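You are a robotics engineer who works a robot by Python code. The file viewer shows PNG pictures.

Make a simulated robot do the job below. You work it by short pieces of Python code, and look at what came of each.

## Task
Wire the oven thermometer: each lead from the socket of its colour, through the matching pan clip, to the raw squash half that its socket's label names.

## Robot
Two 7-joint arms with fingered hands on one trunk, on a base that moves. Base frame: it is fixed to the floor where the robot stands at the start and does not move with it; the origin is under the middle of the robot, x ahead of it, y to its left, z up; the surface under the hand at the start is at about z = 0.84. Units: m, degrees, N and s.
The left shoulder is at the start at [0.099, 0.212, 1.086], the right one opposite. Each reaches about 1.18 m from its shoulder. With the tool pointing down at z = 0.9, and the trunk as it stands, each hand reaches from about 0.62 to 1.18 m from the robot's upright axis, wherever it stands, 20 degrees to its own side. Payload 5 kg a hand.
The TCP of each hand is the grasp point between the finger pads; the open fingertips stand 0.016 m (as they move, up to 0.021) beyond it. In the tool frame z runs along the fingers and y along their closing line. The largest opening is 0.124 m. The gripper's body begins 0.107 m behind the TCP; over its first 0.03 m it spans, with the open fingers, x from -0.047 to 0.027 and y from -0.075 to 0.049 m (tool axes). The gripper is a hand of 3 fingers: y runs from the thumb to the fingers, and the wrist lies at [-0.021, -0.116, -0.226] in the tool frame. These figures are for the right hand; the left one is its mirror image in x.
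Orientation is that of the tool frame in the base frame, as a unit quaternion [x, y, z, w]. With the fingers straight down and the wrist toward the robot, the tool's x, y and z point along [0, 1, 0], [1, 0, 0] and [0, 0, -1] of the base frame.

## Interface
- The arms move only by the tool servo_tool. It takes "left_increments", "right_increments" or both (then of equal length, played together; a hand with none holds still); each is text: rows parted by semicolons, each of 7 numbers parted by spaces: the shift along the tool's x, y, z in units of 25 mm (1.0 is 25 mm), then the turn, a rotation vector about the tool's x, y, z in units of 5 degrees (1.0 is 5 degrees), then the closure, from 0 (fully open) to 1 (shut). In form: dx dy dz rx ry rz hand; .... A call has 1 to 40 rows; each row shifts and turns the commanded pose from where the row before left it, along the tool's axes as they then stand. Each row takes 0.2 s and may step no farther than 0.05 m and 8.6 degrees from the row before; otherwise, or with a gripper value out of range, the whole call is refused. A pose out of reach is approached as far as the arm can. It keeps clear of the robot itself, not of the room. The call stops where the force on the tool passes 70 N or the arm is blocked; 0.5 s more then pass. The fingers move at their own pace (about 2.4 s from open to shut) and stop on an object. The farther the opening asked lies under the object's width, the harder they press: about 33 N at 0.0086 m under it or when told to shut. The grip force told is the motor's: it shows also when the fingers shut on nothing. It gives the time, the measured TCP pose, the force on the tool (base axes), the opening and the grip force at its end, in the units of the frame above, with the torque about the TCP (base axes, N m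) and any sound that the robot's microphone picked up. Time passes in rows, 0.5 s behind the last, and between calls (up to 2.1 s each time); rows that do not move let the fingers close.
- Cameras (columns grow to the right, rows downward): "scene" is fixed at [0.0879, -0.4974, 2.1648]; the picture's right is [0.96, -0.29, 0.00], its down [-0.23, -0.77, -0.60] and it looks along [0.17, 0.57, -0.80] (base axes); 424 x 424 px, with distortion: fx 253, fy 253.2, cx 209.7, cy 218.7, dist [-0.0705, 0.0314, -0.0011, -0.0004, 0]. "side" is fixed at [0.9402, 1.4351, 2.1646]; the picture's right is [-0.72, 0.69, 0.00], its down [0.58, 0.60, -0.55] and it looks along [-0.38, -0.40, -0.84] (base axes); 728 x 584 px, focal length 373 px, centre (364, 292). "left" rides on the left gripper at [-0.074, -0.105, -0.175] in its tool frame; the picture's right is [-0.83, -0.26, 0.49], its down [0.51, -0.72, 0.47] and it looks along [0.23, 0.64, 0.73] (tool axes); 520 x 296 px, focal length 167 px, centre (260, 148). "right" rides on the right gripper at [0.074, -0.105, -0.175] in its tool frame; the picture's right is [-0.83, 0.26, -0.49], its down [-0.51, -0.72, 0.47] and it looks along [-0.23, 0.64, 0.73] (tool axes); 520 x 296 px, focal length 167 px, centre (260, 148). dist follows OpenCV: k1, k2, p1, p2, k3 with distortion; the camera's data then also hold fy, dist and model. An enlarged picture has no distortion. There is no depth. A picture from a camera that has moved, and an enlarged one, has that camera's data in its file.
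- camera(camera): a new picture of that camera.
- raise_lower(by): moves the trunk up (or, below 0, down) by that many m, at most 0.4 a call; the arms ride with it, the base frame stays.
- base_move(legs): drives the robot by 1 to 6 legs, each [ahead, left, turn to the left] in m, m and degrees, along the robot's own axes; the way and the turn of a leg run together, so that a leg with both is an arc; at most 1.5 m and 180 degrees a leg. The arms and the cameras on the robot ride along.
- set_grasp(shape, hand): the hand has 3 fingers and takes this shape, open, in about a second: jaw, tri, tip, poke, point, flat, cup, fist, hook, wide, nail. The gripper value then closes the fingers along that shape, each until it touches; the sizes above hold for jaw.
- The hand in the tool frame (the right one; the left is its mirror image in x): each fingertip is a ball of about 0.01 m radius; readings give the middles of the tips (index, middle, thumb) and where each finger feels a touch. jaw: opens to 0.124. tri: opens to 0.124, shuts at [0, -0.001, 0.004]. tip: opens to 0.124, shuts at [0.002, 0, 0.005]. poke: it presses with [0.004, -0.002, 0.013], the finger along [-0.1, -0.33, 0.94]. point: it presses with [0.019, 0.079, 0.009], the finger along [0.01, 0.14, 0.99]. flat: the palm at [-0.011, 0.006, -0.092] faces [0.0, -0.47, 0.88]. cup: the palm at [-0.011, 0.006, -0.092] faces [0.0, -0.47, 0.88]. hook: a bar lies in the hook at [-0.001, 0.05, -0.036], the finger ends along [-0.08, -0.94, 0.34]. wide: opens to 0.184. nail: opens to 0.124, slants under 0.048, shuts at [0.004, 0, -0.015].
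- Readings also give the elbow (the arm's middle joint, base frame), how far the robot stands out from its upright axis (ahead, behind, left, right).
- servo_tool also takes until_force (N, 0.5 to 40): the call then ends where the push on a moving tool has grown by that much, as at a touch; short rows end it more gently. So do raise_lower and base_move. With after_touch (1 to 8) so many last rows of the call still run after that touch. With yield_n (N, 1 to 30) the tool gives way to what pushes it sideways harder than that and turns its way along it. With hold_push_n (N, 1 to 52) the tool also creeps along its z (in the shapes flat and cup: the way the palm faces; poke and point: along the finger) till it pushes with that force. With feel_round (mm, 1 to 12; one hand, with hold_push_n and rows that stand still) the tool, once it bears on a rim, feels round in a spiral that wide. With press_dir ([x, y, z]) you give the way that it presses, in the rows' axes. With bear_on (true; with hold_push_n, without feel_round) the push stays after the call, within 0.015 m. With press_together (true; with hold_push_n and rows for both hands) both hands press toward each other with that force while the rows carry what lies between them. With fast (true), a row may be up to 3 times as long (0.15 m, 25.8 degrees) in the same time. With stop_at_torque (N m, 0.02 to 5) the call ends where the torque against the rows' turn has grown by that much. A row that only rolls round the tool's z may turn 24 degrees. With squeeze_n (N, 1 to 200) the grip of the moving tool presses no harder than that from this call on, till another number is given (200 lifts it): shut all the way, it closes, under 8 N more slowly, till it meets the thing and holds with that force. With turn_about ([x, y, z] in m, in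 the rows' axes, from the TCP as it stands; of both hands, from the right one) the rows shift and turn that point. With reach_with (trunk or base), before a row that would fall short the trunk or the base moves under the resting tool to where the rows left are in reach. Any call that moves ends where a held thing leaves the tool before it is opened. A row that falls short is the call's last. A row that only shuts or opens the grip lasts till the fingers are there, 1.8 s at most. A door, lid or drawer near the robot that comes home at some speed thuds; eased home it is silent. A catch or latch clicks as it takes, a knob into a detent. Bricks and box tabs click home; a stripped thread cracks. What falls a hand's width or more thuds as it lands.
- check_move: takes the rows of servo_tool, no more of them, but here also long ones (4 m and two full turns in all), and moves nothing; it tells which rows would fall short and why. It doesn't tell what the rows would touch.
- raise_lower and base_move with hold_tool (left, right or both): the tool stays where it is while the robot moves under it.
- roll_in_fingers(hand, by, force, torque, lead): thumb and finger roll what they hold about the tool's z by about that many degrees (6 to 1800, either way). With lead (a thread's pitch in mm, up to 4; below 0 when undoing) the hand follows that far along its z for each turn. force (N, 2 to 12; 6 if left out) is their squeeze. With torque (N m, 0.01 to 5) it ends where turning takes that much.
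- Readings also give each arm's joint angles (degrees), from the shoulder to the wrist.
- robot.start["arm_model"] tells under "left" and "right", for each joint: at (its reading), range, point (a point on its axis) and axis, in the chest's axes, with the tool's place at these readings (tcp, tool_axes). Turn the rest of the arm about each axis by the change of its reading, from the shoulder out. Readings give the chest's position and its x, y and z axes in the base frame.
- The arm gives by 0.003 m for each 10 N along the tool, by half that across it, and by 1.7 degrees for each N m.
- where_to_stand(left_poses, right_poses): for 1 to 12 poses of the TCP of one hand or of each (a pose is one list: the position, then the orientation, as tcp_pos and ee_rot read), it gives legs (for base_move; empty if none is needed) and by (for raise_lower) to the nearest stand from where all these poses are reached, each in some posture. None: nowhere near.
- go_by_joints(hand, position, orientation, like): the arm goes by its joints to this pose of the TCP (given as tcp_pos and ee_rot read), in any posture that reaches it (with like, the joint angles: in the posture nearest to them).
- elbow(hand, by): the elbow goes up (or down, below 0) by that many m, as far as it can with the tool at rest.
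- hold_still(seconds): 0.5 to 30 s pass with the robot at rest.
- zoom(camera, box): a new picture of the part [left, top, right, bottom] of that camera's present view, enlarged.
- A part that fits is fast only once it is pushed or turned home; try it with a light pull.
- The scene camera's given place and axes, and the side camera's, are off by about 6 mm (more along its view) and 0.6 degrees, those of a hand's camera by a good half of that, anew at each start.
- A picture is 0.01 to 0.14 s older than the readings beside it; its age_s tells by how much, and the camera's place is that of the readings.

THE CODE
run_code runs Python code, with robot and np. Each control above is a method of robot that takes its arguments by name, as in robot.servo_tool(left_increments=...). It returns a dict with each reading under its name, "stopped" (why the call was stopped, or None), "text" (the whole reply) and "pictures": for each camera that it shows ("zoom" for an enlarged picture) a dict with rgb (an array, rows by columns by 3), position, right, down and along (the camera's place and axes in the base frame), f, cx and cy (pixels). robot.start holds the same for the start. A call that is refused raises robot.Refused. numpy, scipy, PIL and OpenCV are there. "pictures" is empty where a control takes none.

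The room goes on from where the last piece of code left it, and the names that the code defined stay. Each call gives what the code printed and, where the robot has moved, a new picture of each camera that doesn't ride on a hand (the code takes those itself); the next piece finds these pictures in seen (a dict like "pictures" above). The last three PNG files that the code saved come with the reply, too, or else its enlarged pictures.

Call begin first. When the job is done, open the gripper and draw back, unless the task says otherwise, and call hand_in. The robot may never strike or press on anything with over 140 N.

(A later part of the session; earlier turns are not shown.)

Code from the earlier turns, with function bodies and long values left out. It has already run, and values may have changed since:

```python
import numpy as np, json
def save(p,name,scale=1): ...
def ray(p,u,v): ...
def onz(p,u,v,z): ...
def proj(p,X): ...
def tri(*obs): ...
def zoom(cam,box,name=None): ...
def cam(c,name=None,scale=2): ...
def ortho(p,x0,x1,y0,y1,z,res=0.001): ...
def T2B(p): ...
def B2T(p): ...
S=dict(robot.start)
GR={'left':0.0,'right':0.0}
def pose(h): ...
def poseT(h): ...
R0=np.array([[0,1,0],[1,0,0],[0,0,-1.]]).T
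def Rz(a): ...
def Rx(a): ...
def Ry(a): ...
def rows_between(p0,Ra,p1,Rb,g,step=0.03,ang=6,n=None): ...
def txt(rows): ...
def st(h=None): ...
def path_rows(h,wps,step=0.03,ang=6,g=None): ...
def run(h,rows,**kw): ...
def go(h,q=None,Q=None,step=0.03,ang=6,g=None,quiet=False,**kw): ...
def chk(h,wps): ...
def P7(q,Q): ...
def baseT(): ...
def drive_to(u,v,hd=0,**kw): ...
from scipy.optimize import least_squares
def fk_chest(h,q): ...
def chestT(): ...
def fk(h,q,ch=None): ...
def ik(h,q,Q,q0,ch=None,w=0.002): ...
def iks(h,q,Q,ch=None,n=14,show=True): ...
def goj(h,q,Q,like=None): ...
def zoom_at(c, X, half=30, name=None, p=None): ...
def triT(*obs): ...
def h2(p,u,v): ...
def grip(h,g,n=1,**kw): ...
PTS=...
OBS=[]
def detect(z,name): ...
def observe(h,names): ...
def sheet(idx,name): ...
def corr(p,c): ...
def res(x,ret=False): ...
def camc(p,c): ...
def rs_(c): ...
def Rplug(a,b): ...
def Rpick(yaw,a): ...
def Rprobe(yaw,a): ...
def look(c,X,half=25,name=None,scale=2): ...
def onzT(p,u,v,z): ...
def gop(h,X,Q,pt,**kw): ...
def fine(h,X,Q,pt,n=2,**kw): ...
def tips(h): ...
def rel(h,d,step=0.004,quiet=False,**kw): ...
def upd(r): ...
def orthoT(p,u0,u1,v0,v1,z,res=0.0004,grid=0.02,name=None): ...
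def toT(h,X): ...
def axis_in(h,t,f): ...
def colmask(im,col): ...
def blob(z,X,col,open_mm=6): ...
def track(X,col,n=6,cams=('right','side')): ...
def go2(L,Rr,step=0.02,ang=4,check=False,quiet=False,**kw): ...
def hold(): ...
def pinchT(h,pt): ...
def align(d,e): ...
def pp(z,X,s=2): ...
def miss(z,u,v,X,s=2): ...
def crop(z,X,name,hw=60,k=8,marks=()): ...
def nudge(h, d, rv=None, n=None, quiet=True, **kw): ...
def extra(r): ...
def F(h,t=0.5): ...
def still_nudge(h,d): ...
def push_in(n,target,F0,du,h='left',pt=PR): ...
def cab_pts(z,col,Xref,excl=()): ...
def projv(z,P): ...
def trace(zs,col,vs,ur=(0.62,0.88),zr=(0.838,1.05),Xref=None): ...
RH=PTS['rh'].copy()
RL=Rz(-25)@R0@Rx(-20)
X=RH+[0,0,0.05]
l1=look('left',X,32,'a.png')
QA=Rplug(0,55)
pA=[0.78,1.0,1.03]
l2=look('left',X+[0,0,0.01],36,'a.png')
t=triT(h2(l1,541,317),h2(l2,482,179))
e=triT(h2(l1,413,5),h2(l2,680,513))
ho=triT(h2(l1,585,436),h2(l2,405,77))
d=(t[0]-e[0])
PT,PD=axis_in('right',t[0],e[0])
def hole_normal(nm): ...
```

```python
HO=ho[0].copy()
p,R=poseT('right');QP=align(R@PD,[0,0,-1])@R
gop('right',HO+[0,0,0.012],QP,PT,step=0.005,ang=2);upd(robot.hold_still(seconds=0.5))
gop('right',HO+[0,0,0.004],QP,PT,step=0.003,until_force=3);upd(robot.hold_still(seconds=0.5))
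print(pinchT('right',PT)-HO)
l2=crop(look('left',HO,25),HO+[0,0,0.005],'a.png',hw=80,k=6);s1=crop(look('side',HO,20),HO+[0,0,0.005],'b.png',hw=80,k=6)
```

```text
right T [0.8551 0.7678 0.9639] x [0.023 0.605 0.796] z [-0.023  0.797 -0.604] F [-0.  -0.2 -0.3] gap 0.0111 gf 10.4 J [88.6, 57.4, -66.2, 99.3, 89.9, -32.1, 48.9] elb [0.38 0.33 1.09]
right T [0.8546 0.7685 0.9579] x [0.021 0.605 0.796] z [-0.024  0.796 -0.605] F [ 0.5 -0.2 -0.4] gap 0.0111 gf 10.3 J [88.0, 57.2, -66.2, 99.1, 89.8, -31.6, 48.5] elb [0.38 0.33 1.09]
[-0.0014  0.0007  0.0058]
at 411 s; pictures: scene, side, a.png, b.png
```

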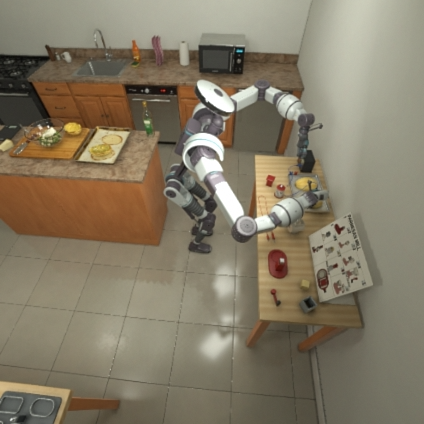

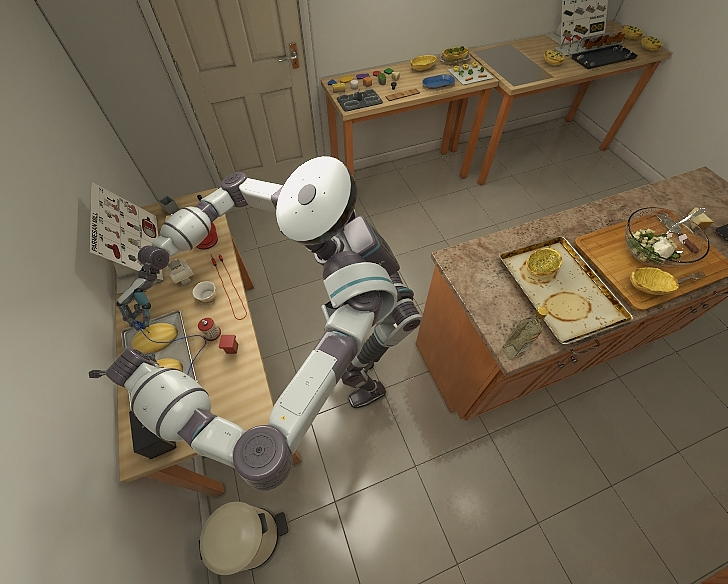

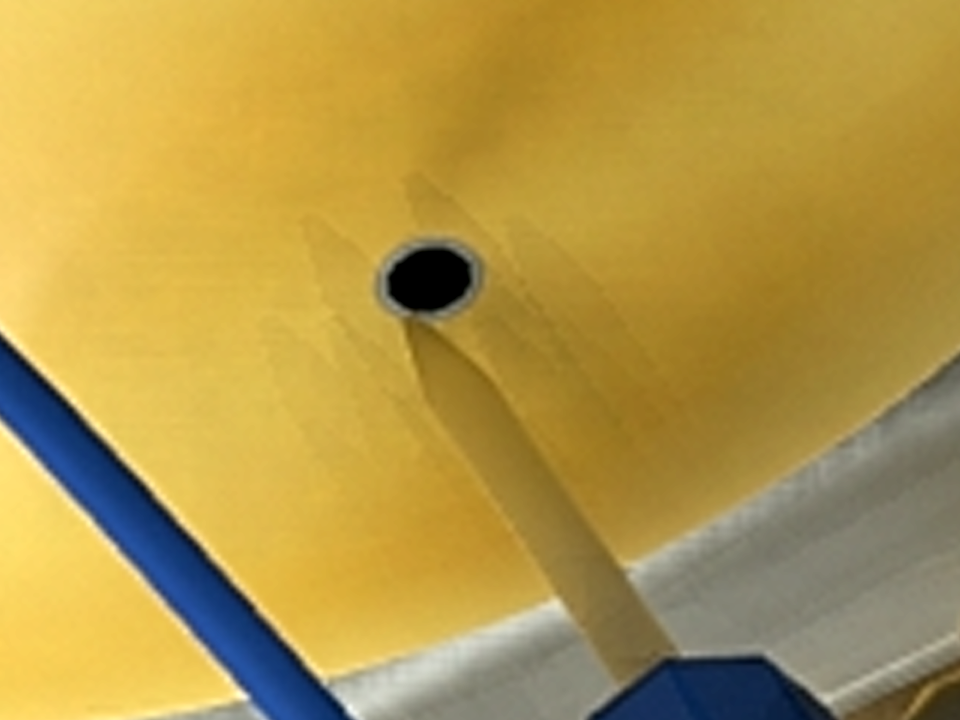

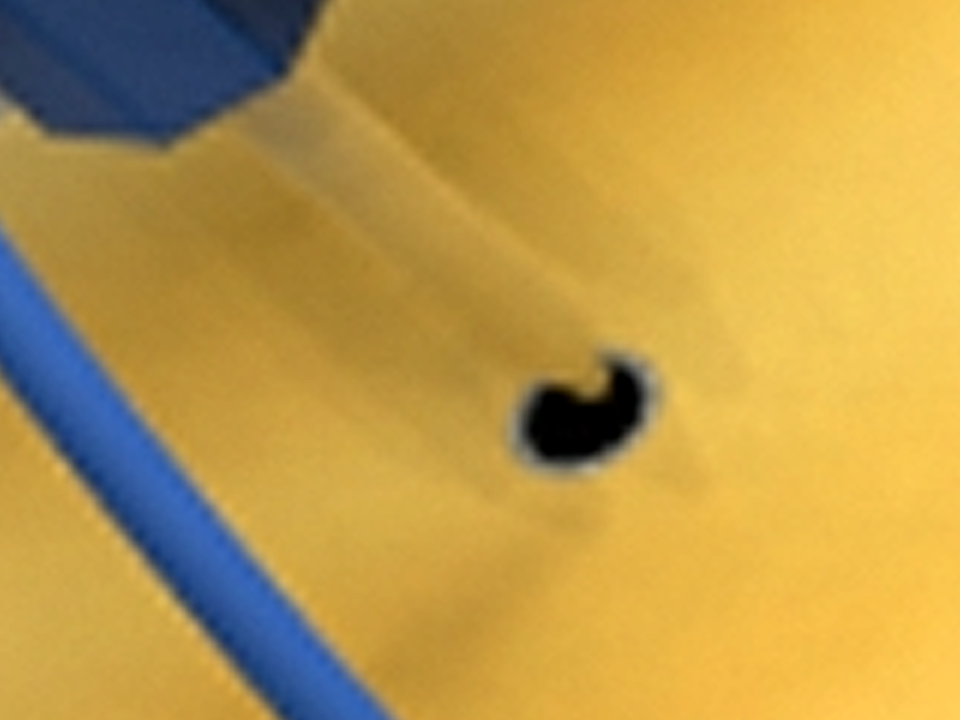

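```python
t=triT((l2,410,315),(s1,600,393));ho=triT((l2,430,280),(s1,585,412));off=t[0]-ho[0];print(t,ho,off*1000)
nudge('right',[-off[0],-off[1],0],n=2);upd(robot.hold_still(seconds=0.5))
l2=crop(look('left',HO,25),HO+[0,0,0.005],'a.png',hw=80,k=6);s1=crop(look('side',HO,20),HO+[0,0,0.005],'b.png',hw=80,k=6)
```

```text
(array([0.8563, 0.768 , 0.8995]), [0.0001, 0.0001]) (array([0.8586, 0.7661, 0.8957]), [0.0001, 0.0001]) [-2.2488  1.9697  3.8129]
right moved [ 2.2 -1.6 -2. ] F [-0.5 -0.1 -0.7] gap 0.0111 []
at 413 s; pictures: scene, side, a.png, b.png
```

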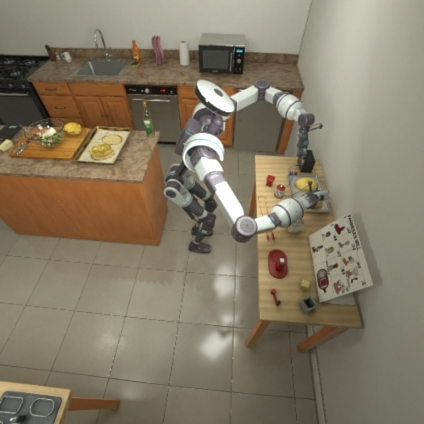

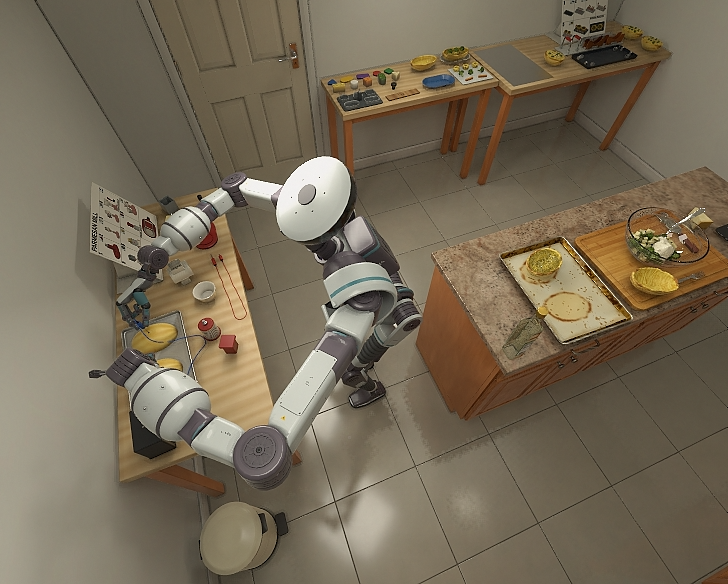

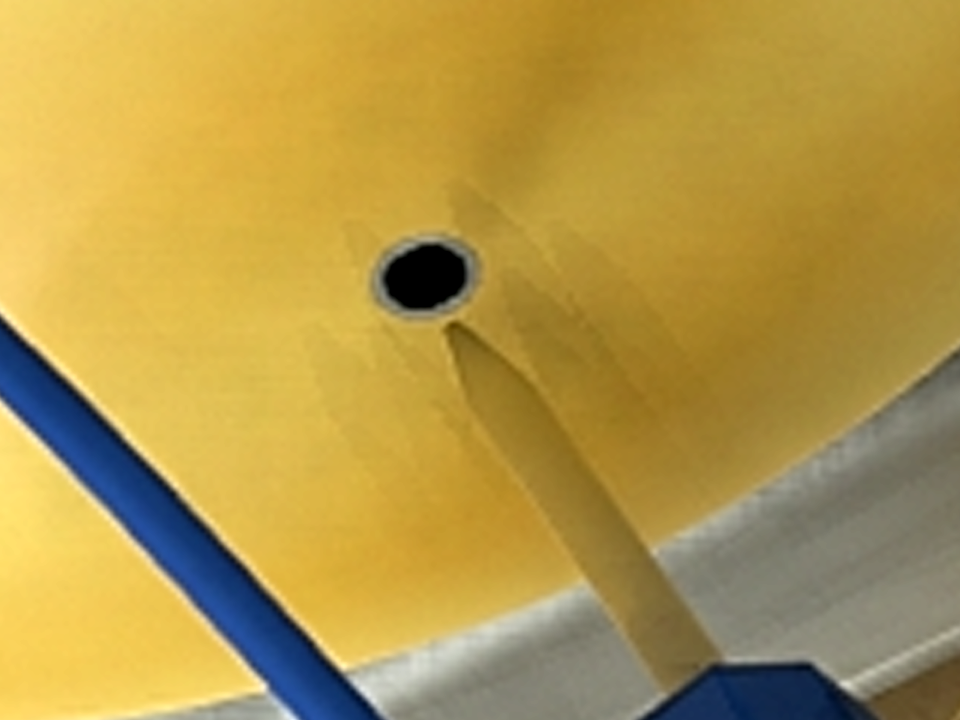

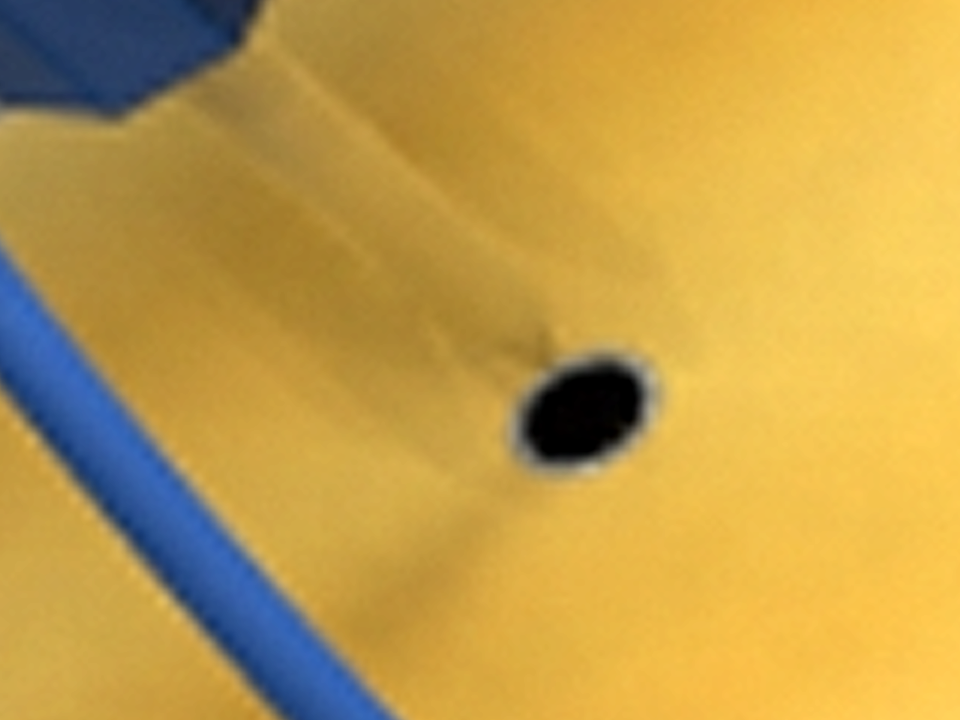

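```python
F0r=F('right',1.0)
r=nudge('right',[0,0,-0.014],n=10,until_force=3);extra(r)
print(F('right')-F0r)
l2=look('left',HO+[0,0,0.02],25,'a.png')
```

```text
STOPPED stopped in row 6 (right hand): the force on the tool changed by as much as was asked; the commanded pose now lies on the row's line, as far along as the tool got
right moved [ 1.5  0.1 -6. ] F [-1.5  0.5  1.2] gap 0.0111 []
['clock: 415.4', "stopped in row 6 (right hand): the force on the tool changed by as much as was asked; the commanded pose now lies on the row's line, as far along as the tool got"]
[ 1.0176 -1.4193  1.7   ]
at 416 s; pictures: scene, side, a.png
```

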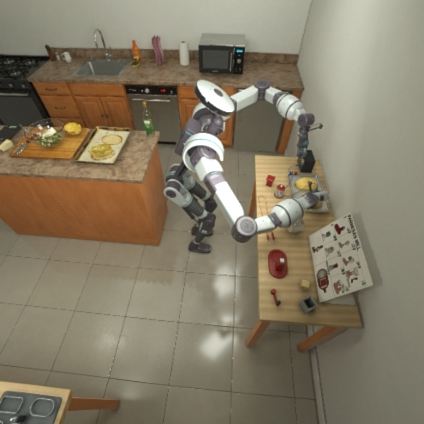

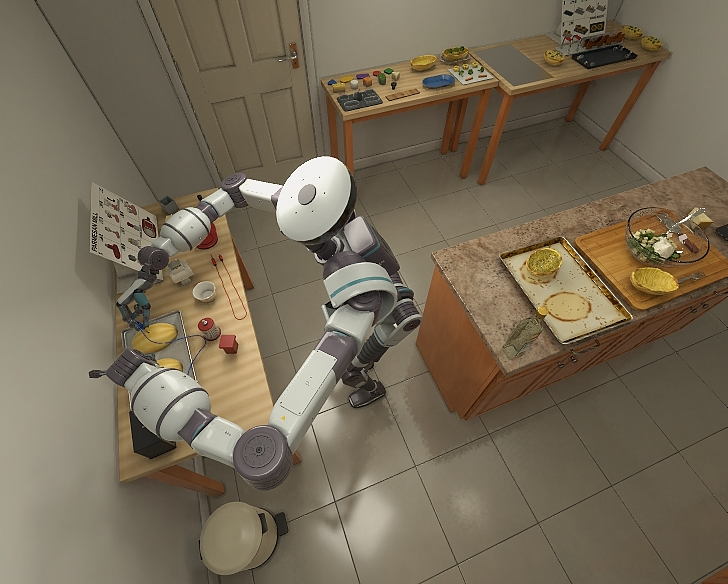

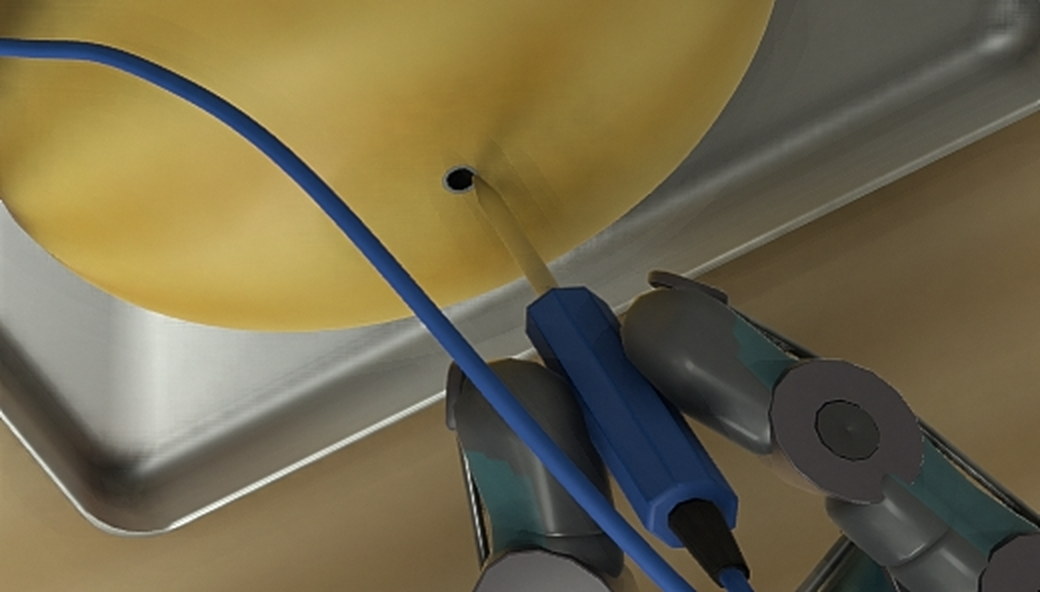

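```python
nudge('right',[0,0,0.0015],n=1)
nudge('right',[-0.0025,0,0],n=2);upd(robot.hold_still(seconds=0.5))
l2=crop(look('left',HO,25),HO+[0,0,0.005],'a.png',hw=80,k=6);s1=crop(look('side',HO,20),HO+[0,0,0.005],'b.png',hw=80,k=6)
```

```text
right moved [-1.  -0.7  2.6] F [ 0.  -0.5 -0.8] gap 0.0111 []
right moved [-0.4  0.5 -0.4] F [-0.2 -0.4 -1.8] gap 0.0115 []
at 418 s; pictures: scene, side, a.png, b.png
```

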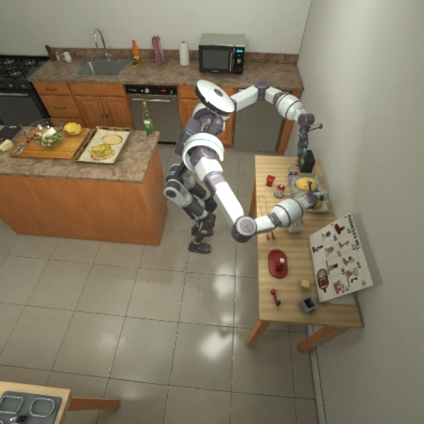

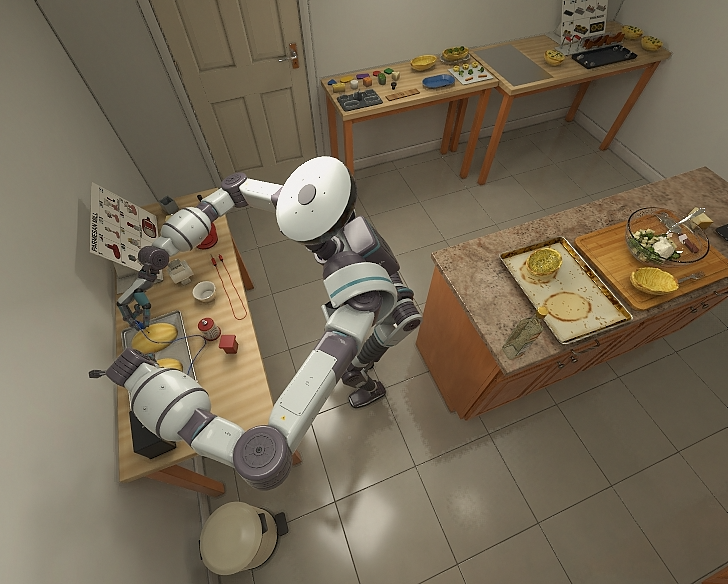

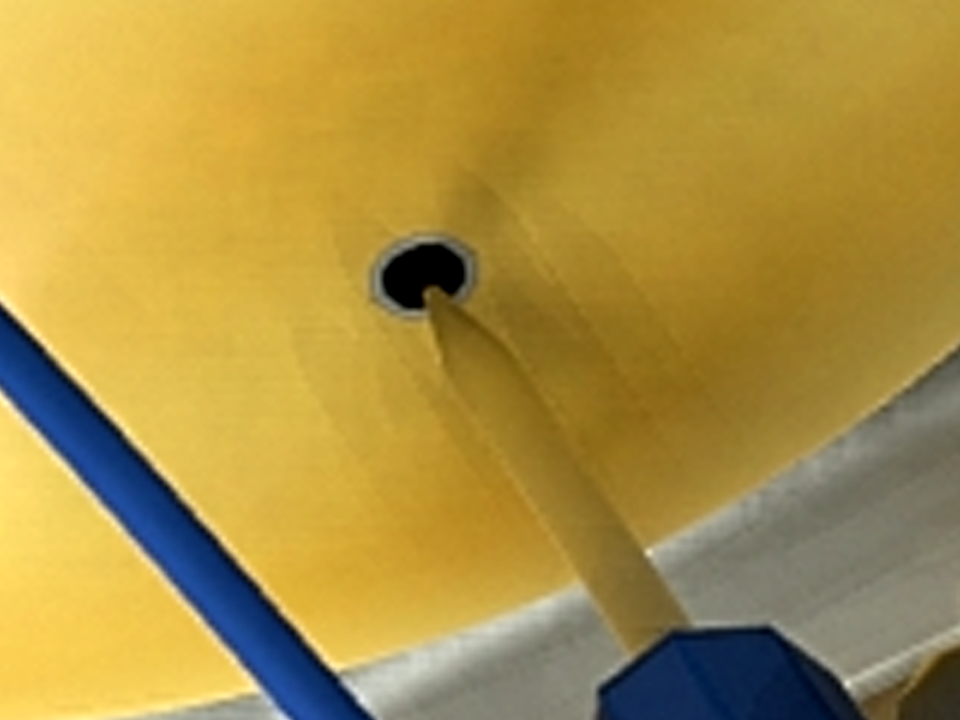

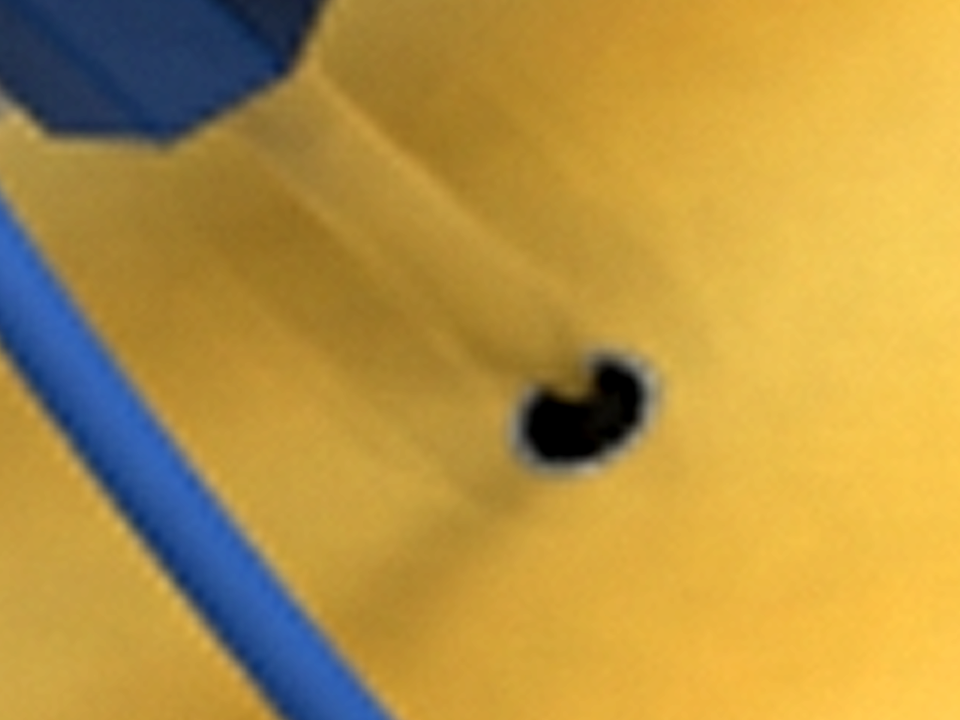

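```python
r=nudge('right',[-0.0005,0,-0.012],n=10,until_force=4);extra(r)
print(F('right')-F0r)
l2=look('left',HO+[0,0,0.02],25,'a.png')
```

```text
right moved [ -1.8  -0.8 -10.8] F [ 0.8 -1.2  0.5] gap 0.0115 []
['clock: 419.9']
[ 1.6917 -0.168   1.7   ]
at 420 s; pictures: scene, side, a.png
```

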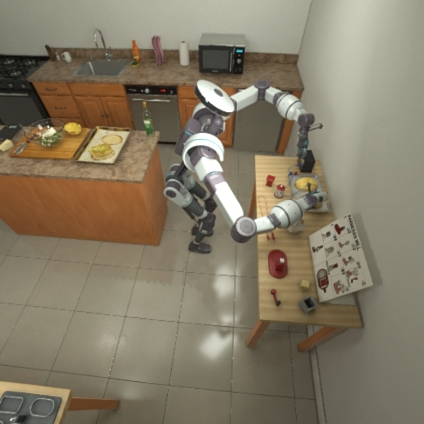

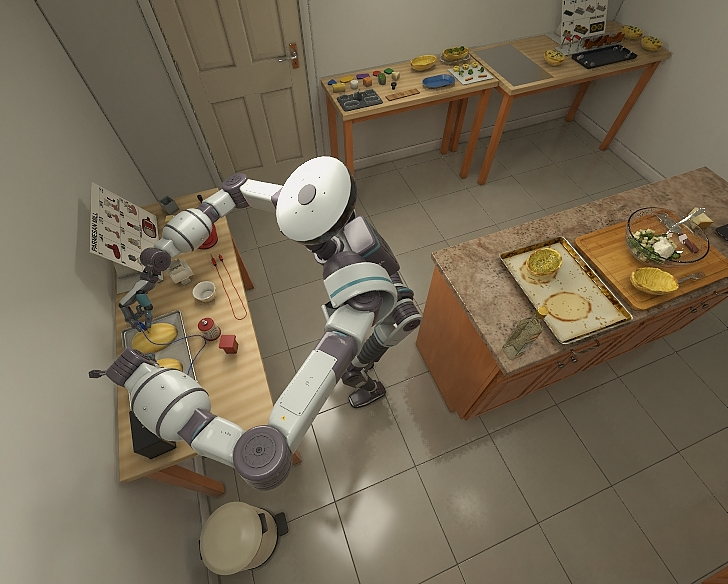

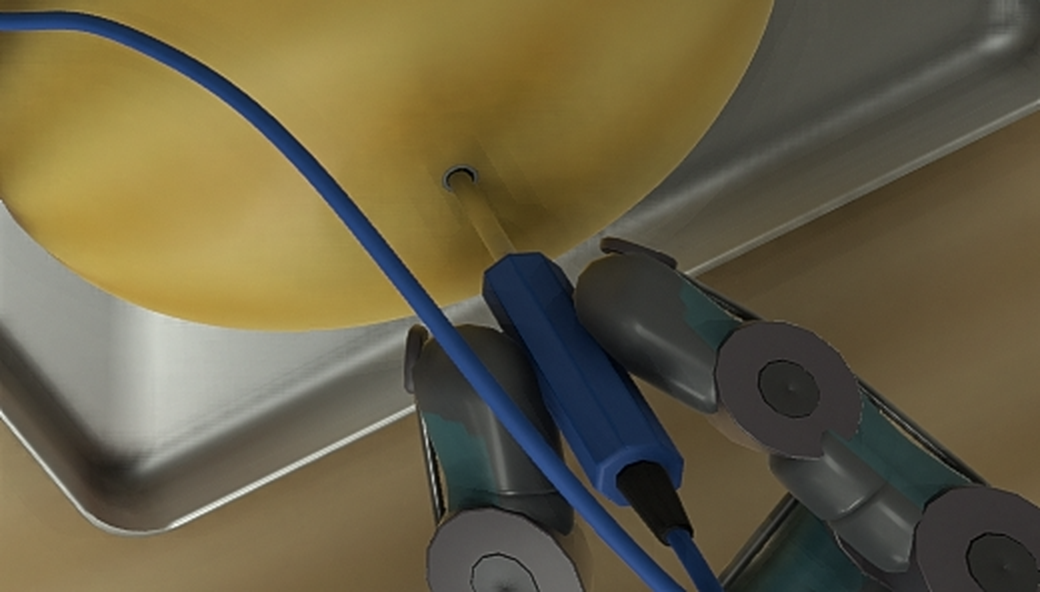

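```python
def feed(h,du,dist,fmax,F0,pt,step=0.002):
    f=F(h)-F0;x0=pinchT(h,pt)
    for i in range(int(dist/step)+6):
        lat=f-du*(f@du);push=-f@du
        if (pinchT(h,pt)-x0)@du>dist or push>fmax: break
        d=np.clip(lat*0.0002,-0.0006,0.0006)+du*min(step,max(0.0006,(fmax-push)*0.0005))
        f=still_nudge(h,d)-F0;print(i,f.round(1),((pinchT(h,pt)-x0)*1000).round(1),S[h+'_finger_gap'])
dn=np.array([0,0,-1.])
feed('right',dn,0.013,7,F0r,PT)
l2=look('left',HO+[0,0,0.02],25,'a.png')
```

```text
0 [1.8 0.4 1.8] [-0.2  0.  -2.4] 0.0115
1 [ 0.6 -0.1  2.8] [ 0.6 -1.  -3.1] 0.0115
2 [0.9 1.7 2.6] [ 0.4 -0.1 -5.6] 0.0116
3 [1.8 0.9 2.9] [ 0.2 -0.9 -7.5] 0.0116
4 [1.6 1.2 4.5] [ 1.   0.2 -8. ] 0.0116
5 [0.3 1.2 3.3] [ 0.3 -0.5 -9.6] 0.0116
6 [1.3 0.8 5.2] [  0.3  -1.4 -10.5] 0.0116
7 [1.3 0.3 5.9] [  0.4  -1.4 -10.7] 0.0116
8 [ 1.3 -0.8  4. ] [  0.6  -1.2 -13.6] 0.0116
at 429 s; pictures: scene, side, a.png
```

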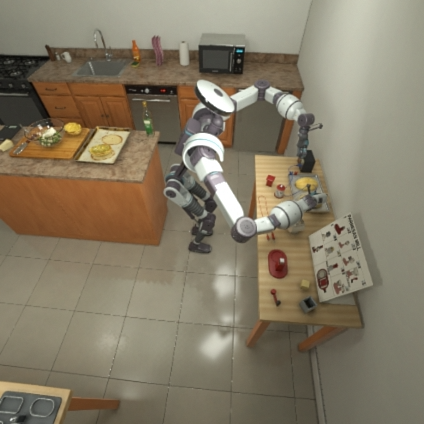

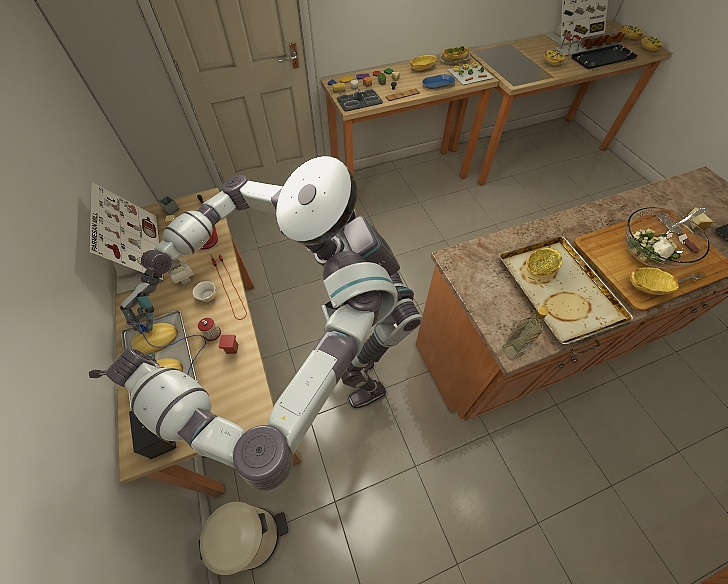

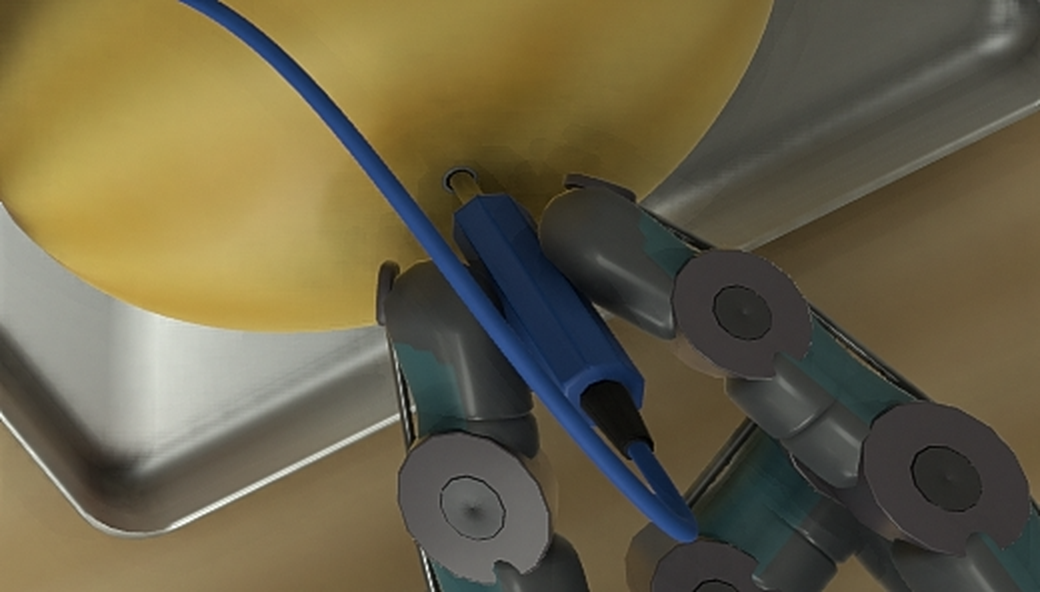

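```python
grip('right',1.0,2,squeeze_n=16)
feed('right',dn,0.016,11,F0r,PT)
hold()
l2=look('left',HO+[0,0,0.02],25,'a.png');s1=look('side',HO+[0,0,0.02],20,'b.png',1.5)
```

```text
0 [0.3 1.7 5.2] [ 1.7  0.7 -1.5] 0.0116
1 [1.7 0.3 4.4] [-0.2  1.2 -4.6] 0.0116
2 [ 0.3 -0.5  3.7] [ 1.   1.4 -6.3] 0.0117
3 [-0.5  0.6  4.4] [ 0.4  1.  -7.6] 0.0122
4 [-1.   0.9  3.5] [ 0.2  1.9 -9.4] 0.0122
5 [0.2 0.3 4.5] [  1.9   0.7 -11.3] 0.0122
6 [0.7 0.5 7.6] [  2.    0.9 -11.8] 0.0123
7 [-0.4  0.6  9.5] [  0.6   2.4 -11.7] 0.0128
8 [-1.2 -1.1 11.3] [  2.1   2.2 -12.4] 0.0093
left 0.1 0.0256 [[-0.0039, 0.0228, -0.0148], [0.012, -0.0047, -0.0563], [-0.0028, -0.0228, -0.0164]] None
right 15.7 0.0093 [[0.0043, 0.0134, 0.0042], [-0.0132, -0.002, -0.0704], [0.0024, -0.0149, 0.0033]] [[0.0033, 0.0061, 0.0034], None, [0.0027, -0.008, 0.0041]]
at 439 s; pictures: scene, side, a.png, b.png
```

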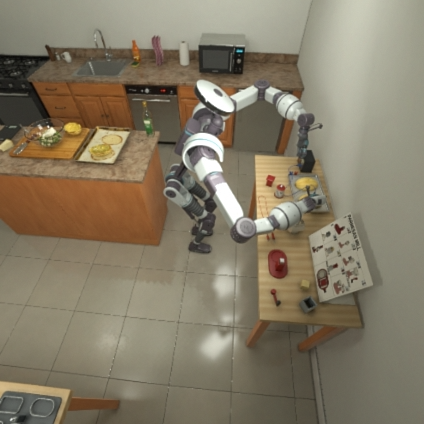

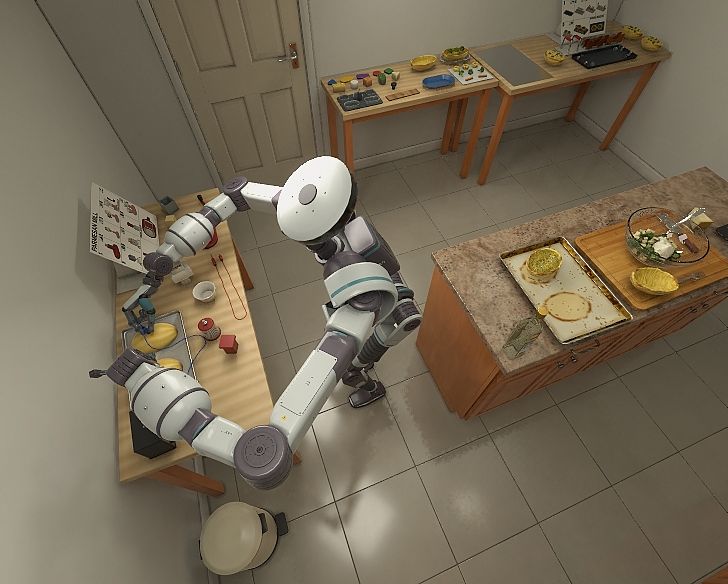

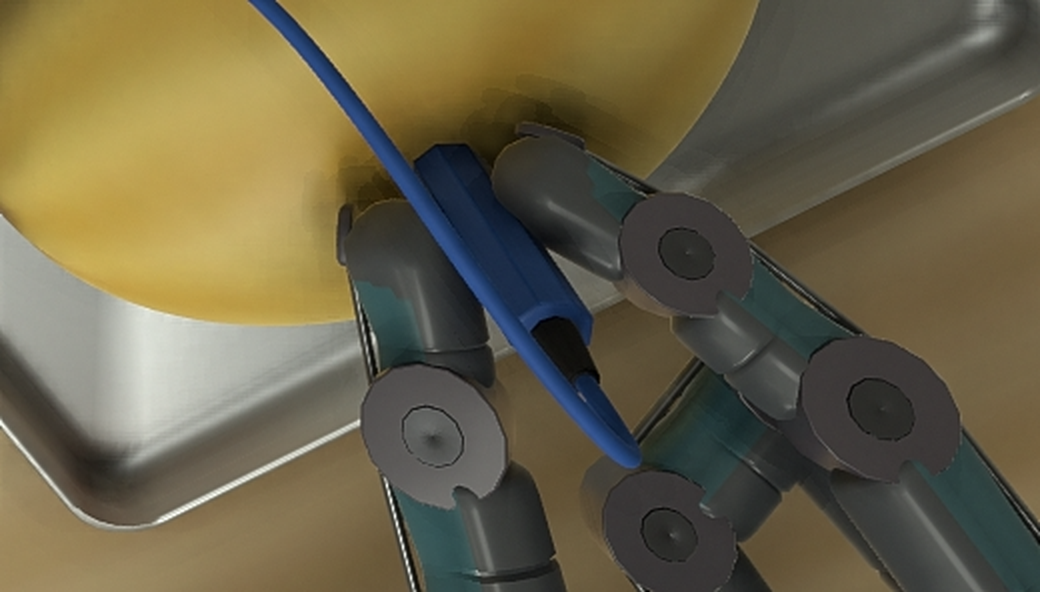

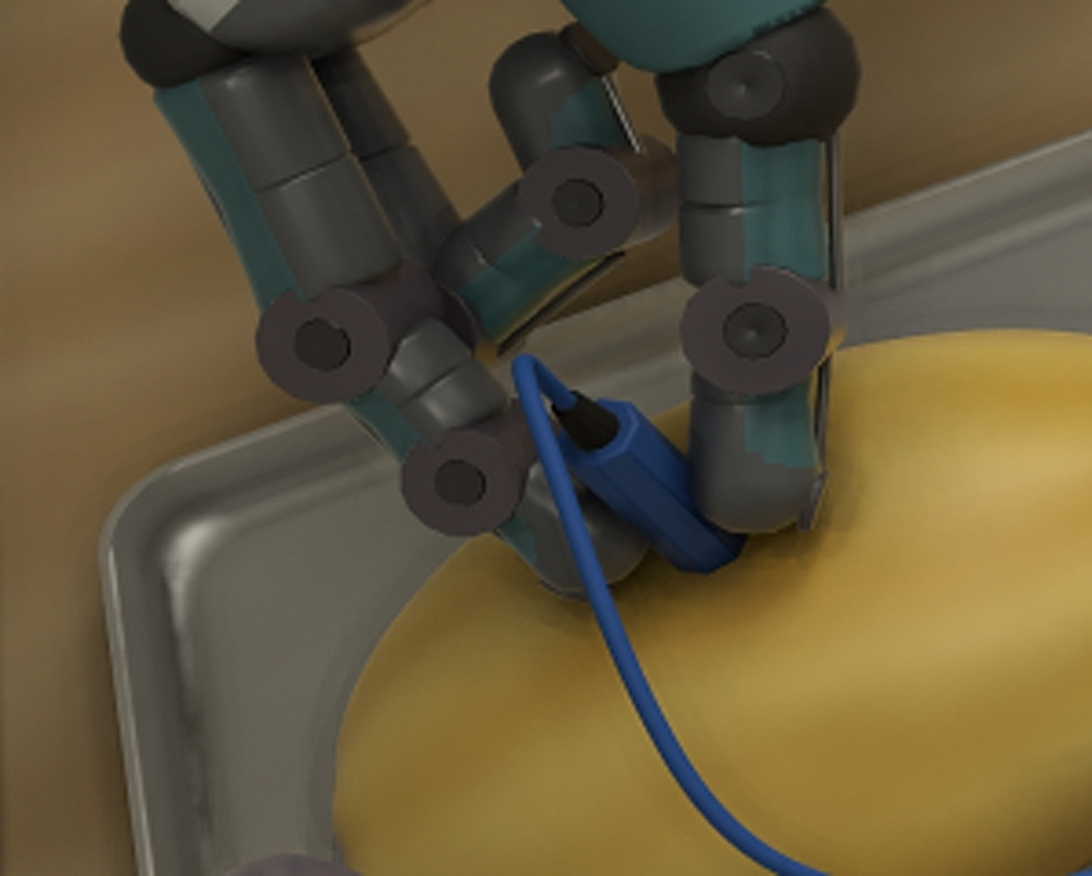

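```python
nudge('right',[0,0,0.002],n=2)
grip('right',0.72,3)
p,R=poseT('right')
nudge('right',-R[:,2]*0.06+[0,-0.01,0],n=10)
go('right',[0.80,0.66,1.08],Rprobe(10,50),step=0.015)
upd(robot.hold_still(seconds=0.7))
l2=look('left',HO+[0,0,0.02],25,'a.png');s1=look('side',[0.78,0.98,0.88],75,'b.png',1.5);r1=look('right',HO+[0,0,0.02],25,'c.png')
```

```text
right moved [0.1 0.  0.3] F [-2.9 -1.3  7.2] gap 0.009 []
right moved [  3.4 -55.6  32.6] F [-0.1 -0.3  0.5] gap 0.0344 []
right T [0.7983 0.6603 1.0802] x [-0.129  0.754  0.644] z [-0.108  0.635 -0.765] F [-0.4  0.  -0.7] gap 0.0344 gf 0.0 J [94.5, 67.1, -57.6, 102.2, 101.9, -52.4, 30.8] elb [0.32 0.29 1.15]
at 448 s; pictures: scene, side, a.png, b.png, c.png
```

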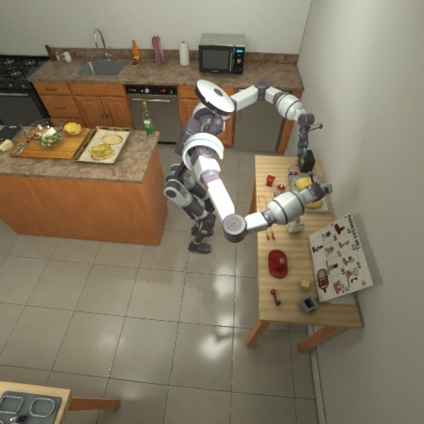

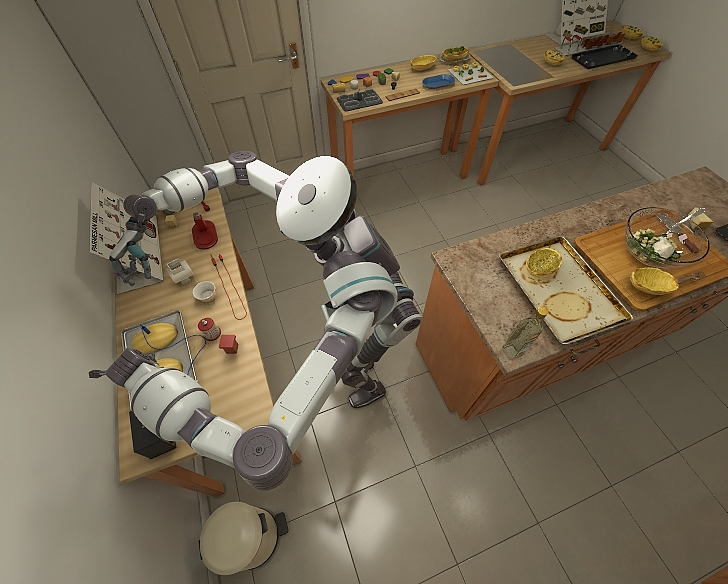

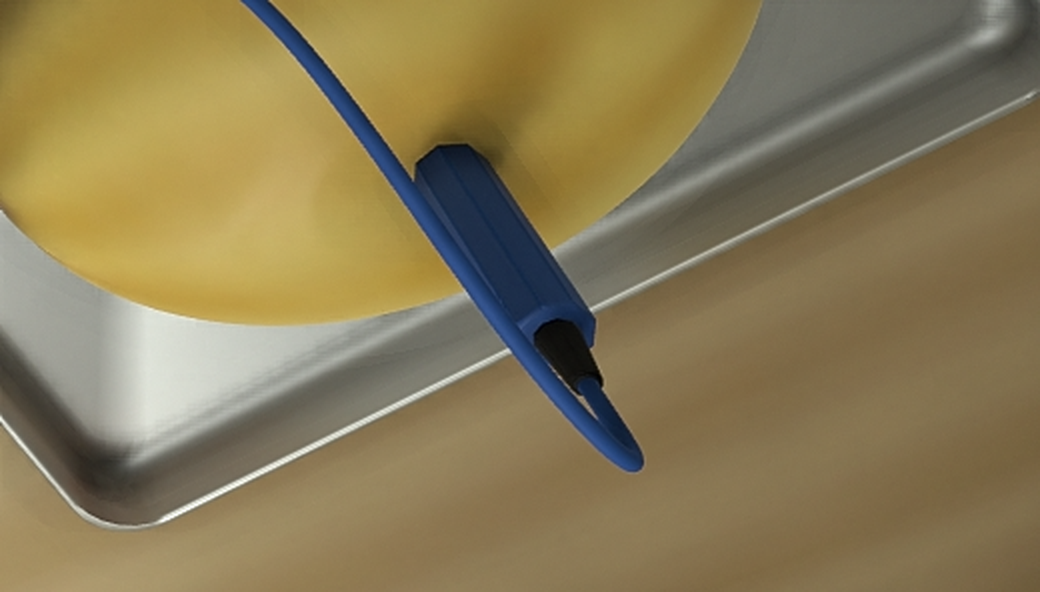

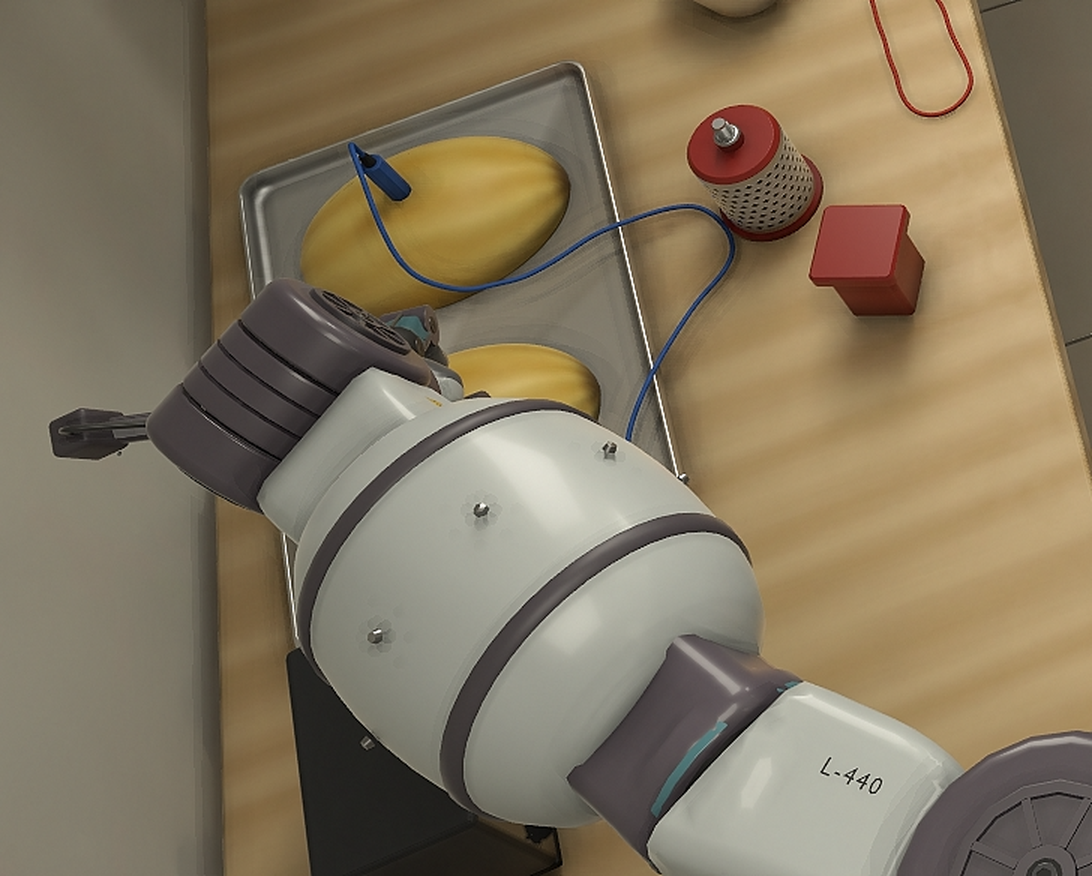

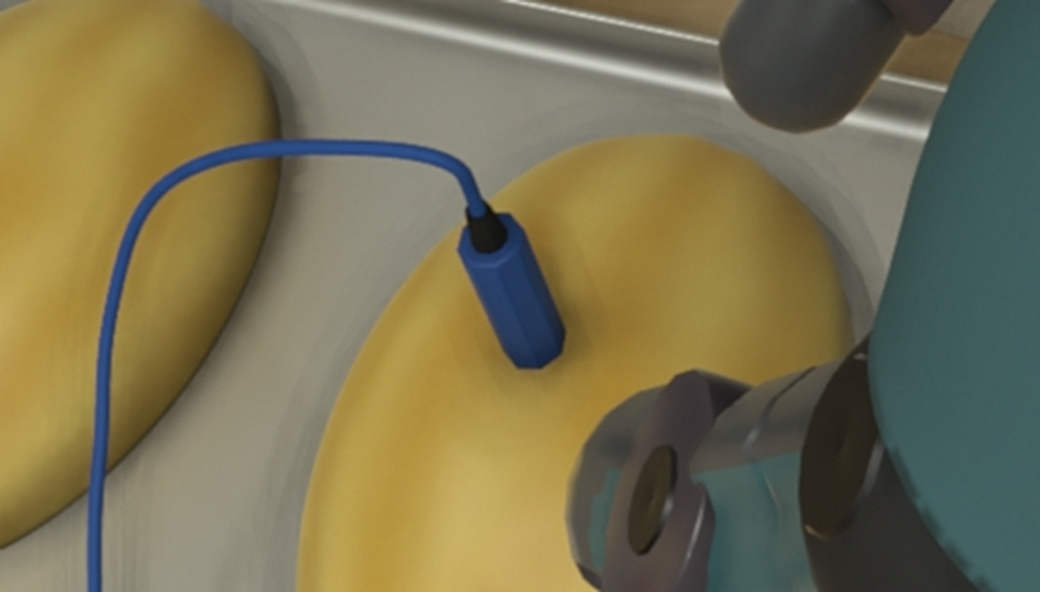

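```python
QH=Rz(-60)@R0
go('left',[0.76,1.15,1.08],Rplug(0,40),step=0.02)
go('left',[0.80,1.20,1.05],QH,step=0.02)
upd(robot.set_grasp(shape='tip',hand='left'));GR['left']=0
grip('left',0.75,2,squeeze_n=12)
go('right',[0.72,0.80,1.15],Rz(40)@R0,step=0.02)
upd(robot.set_grasp(shape='nail',hand='right'));GR['right']=0
grip('right',0.82,2)
go('right',[0.74,0.98,1.04],Rz(40)@R0,step=0.02)
upd(robot.hold_still(seconds=0.7))
X=np.array([0.81,1.118,0.876])
l1=look('left',X,25,'a.png');r1=look('right',X,25,'b.png');l2=look('left',[0.85,1.15,0.92],70,'c.png')
```

```text
left T [0.7591 1.149  1.0804] x [-1.     0.003  0.005] z [-0.005 -0.643 -0.766] F [ 0.3 -0.1  0.2] gap 0.0256 gf 0.0 J [133.3, 55.4, -98.0, 103.9, -78.4, 90.3, -41.4] elb [0.42 1.51 1.3 ]
left T [0.7924 1.1907 1.0544] x [ 0.554  0.82  -0.142] z [-0.141 -0.076 -0.987] F [ 0.3  0.3 -0.2] gap 0.0256 gf 0.0 J [113.5, 62.1, -77.9, 101.7, -86.3, 65.1, -172.4] elb [0.38 1.54 1.22]
right T [0.7175 0.7988 1.1488] x [-0.644  0.765 -0.001] z [-0.    -0.002 -1.   ] F [-0.  -0.2  0. ] gap 0.0344 gf 0.0 J [111.8, 52.4, -63.1, 117.0, 82.2, -77.4, 23.2] elb [0.44 0.36 1.21]
right T [0.7414 0.9817 1.0401] x [-0.644  0.765 -0.003] z [ 0.001 -0.002 -1.   ] F [ 0.4 -0.   0.3] gap 0.0219 gf 0.0 J [107.4, 33.1, -72.7, 112.4, 64.0, -74.1, 37.2] elb [0.53 0.48 1.16]
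at 468 s; pictures: scene, side, a.png, b.png, c.png
```

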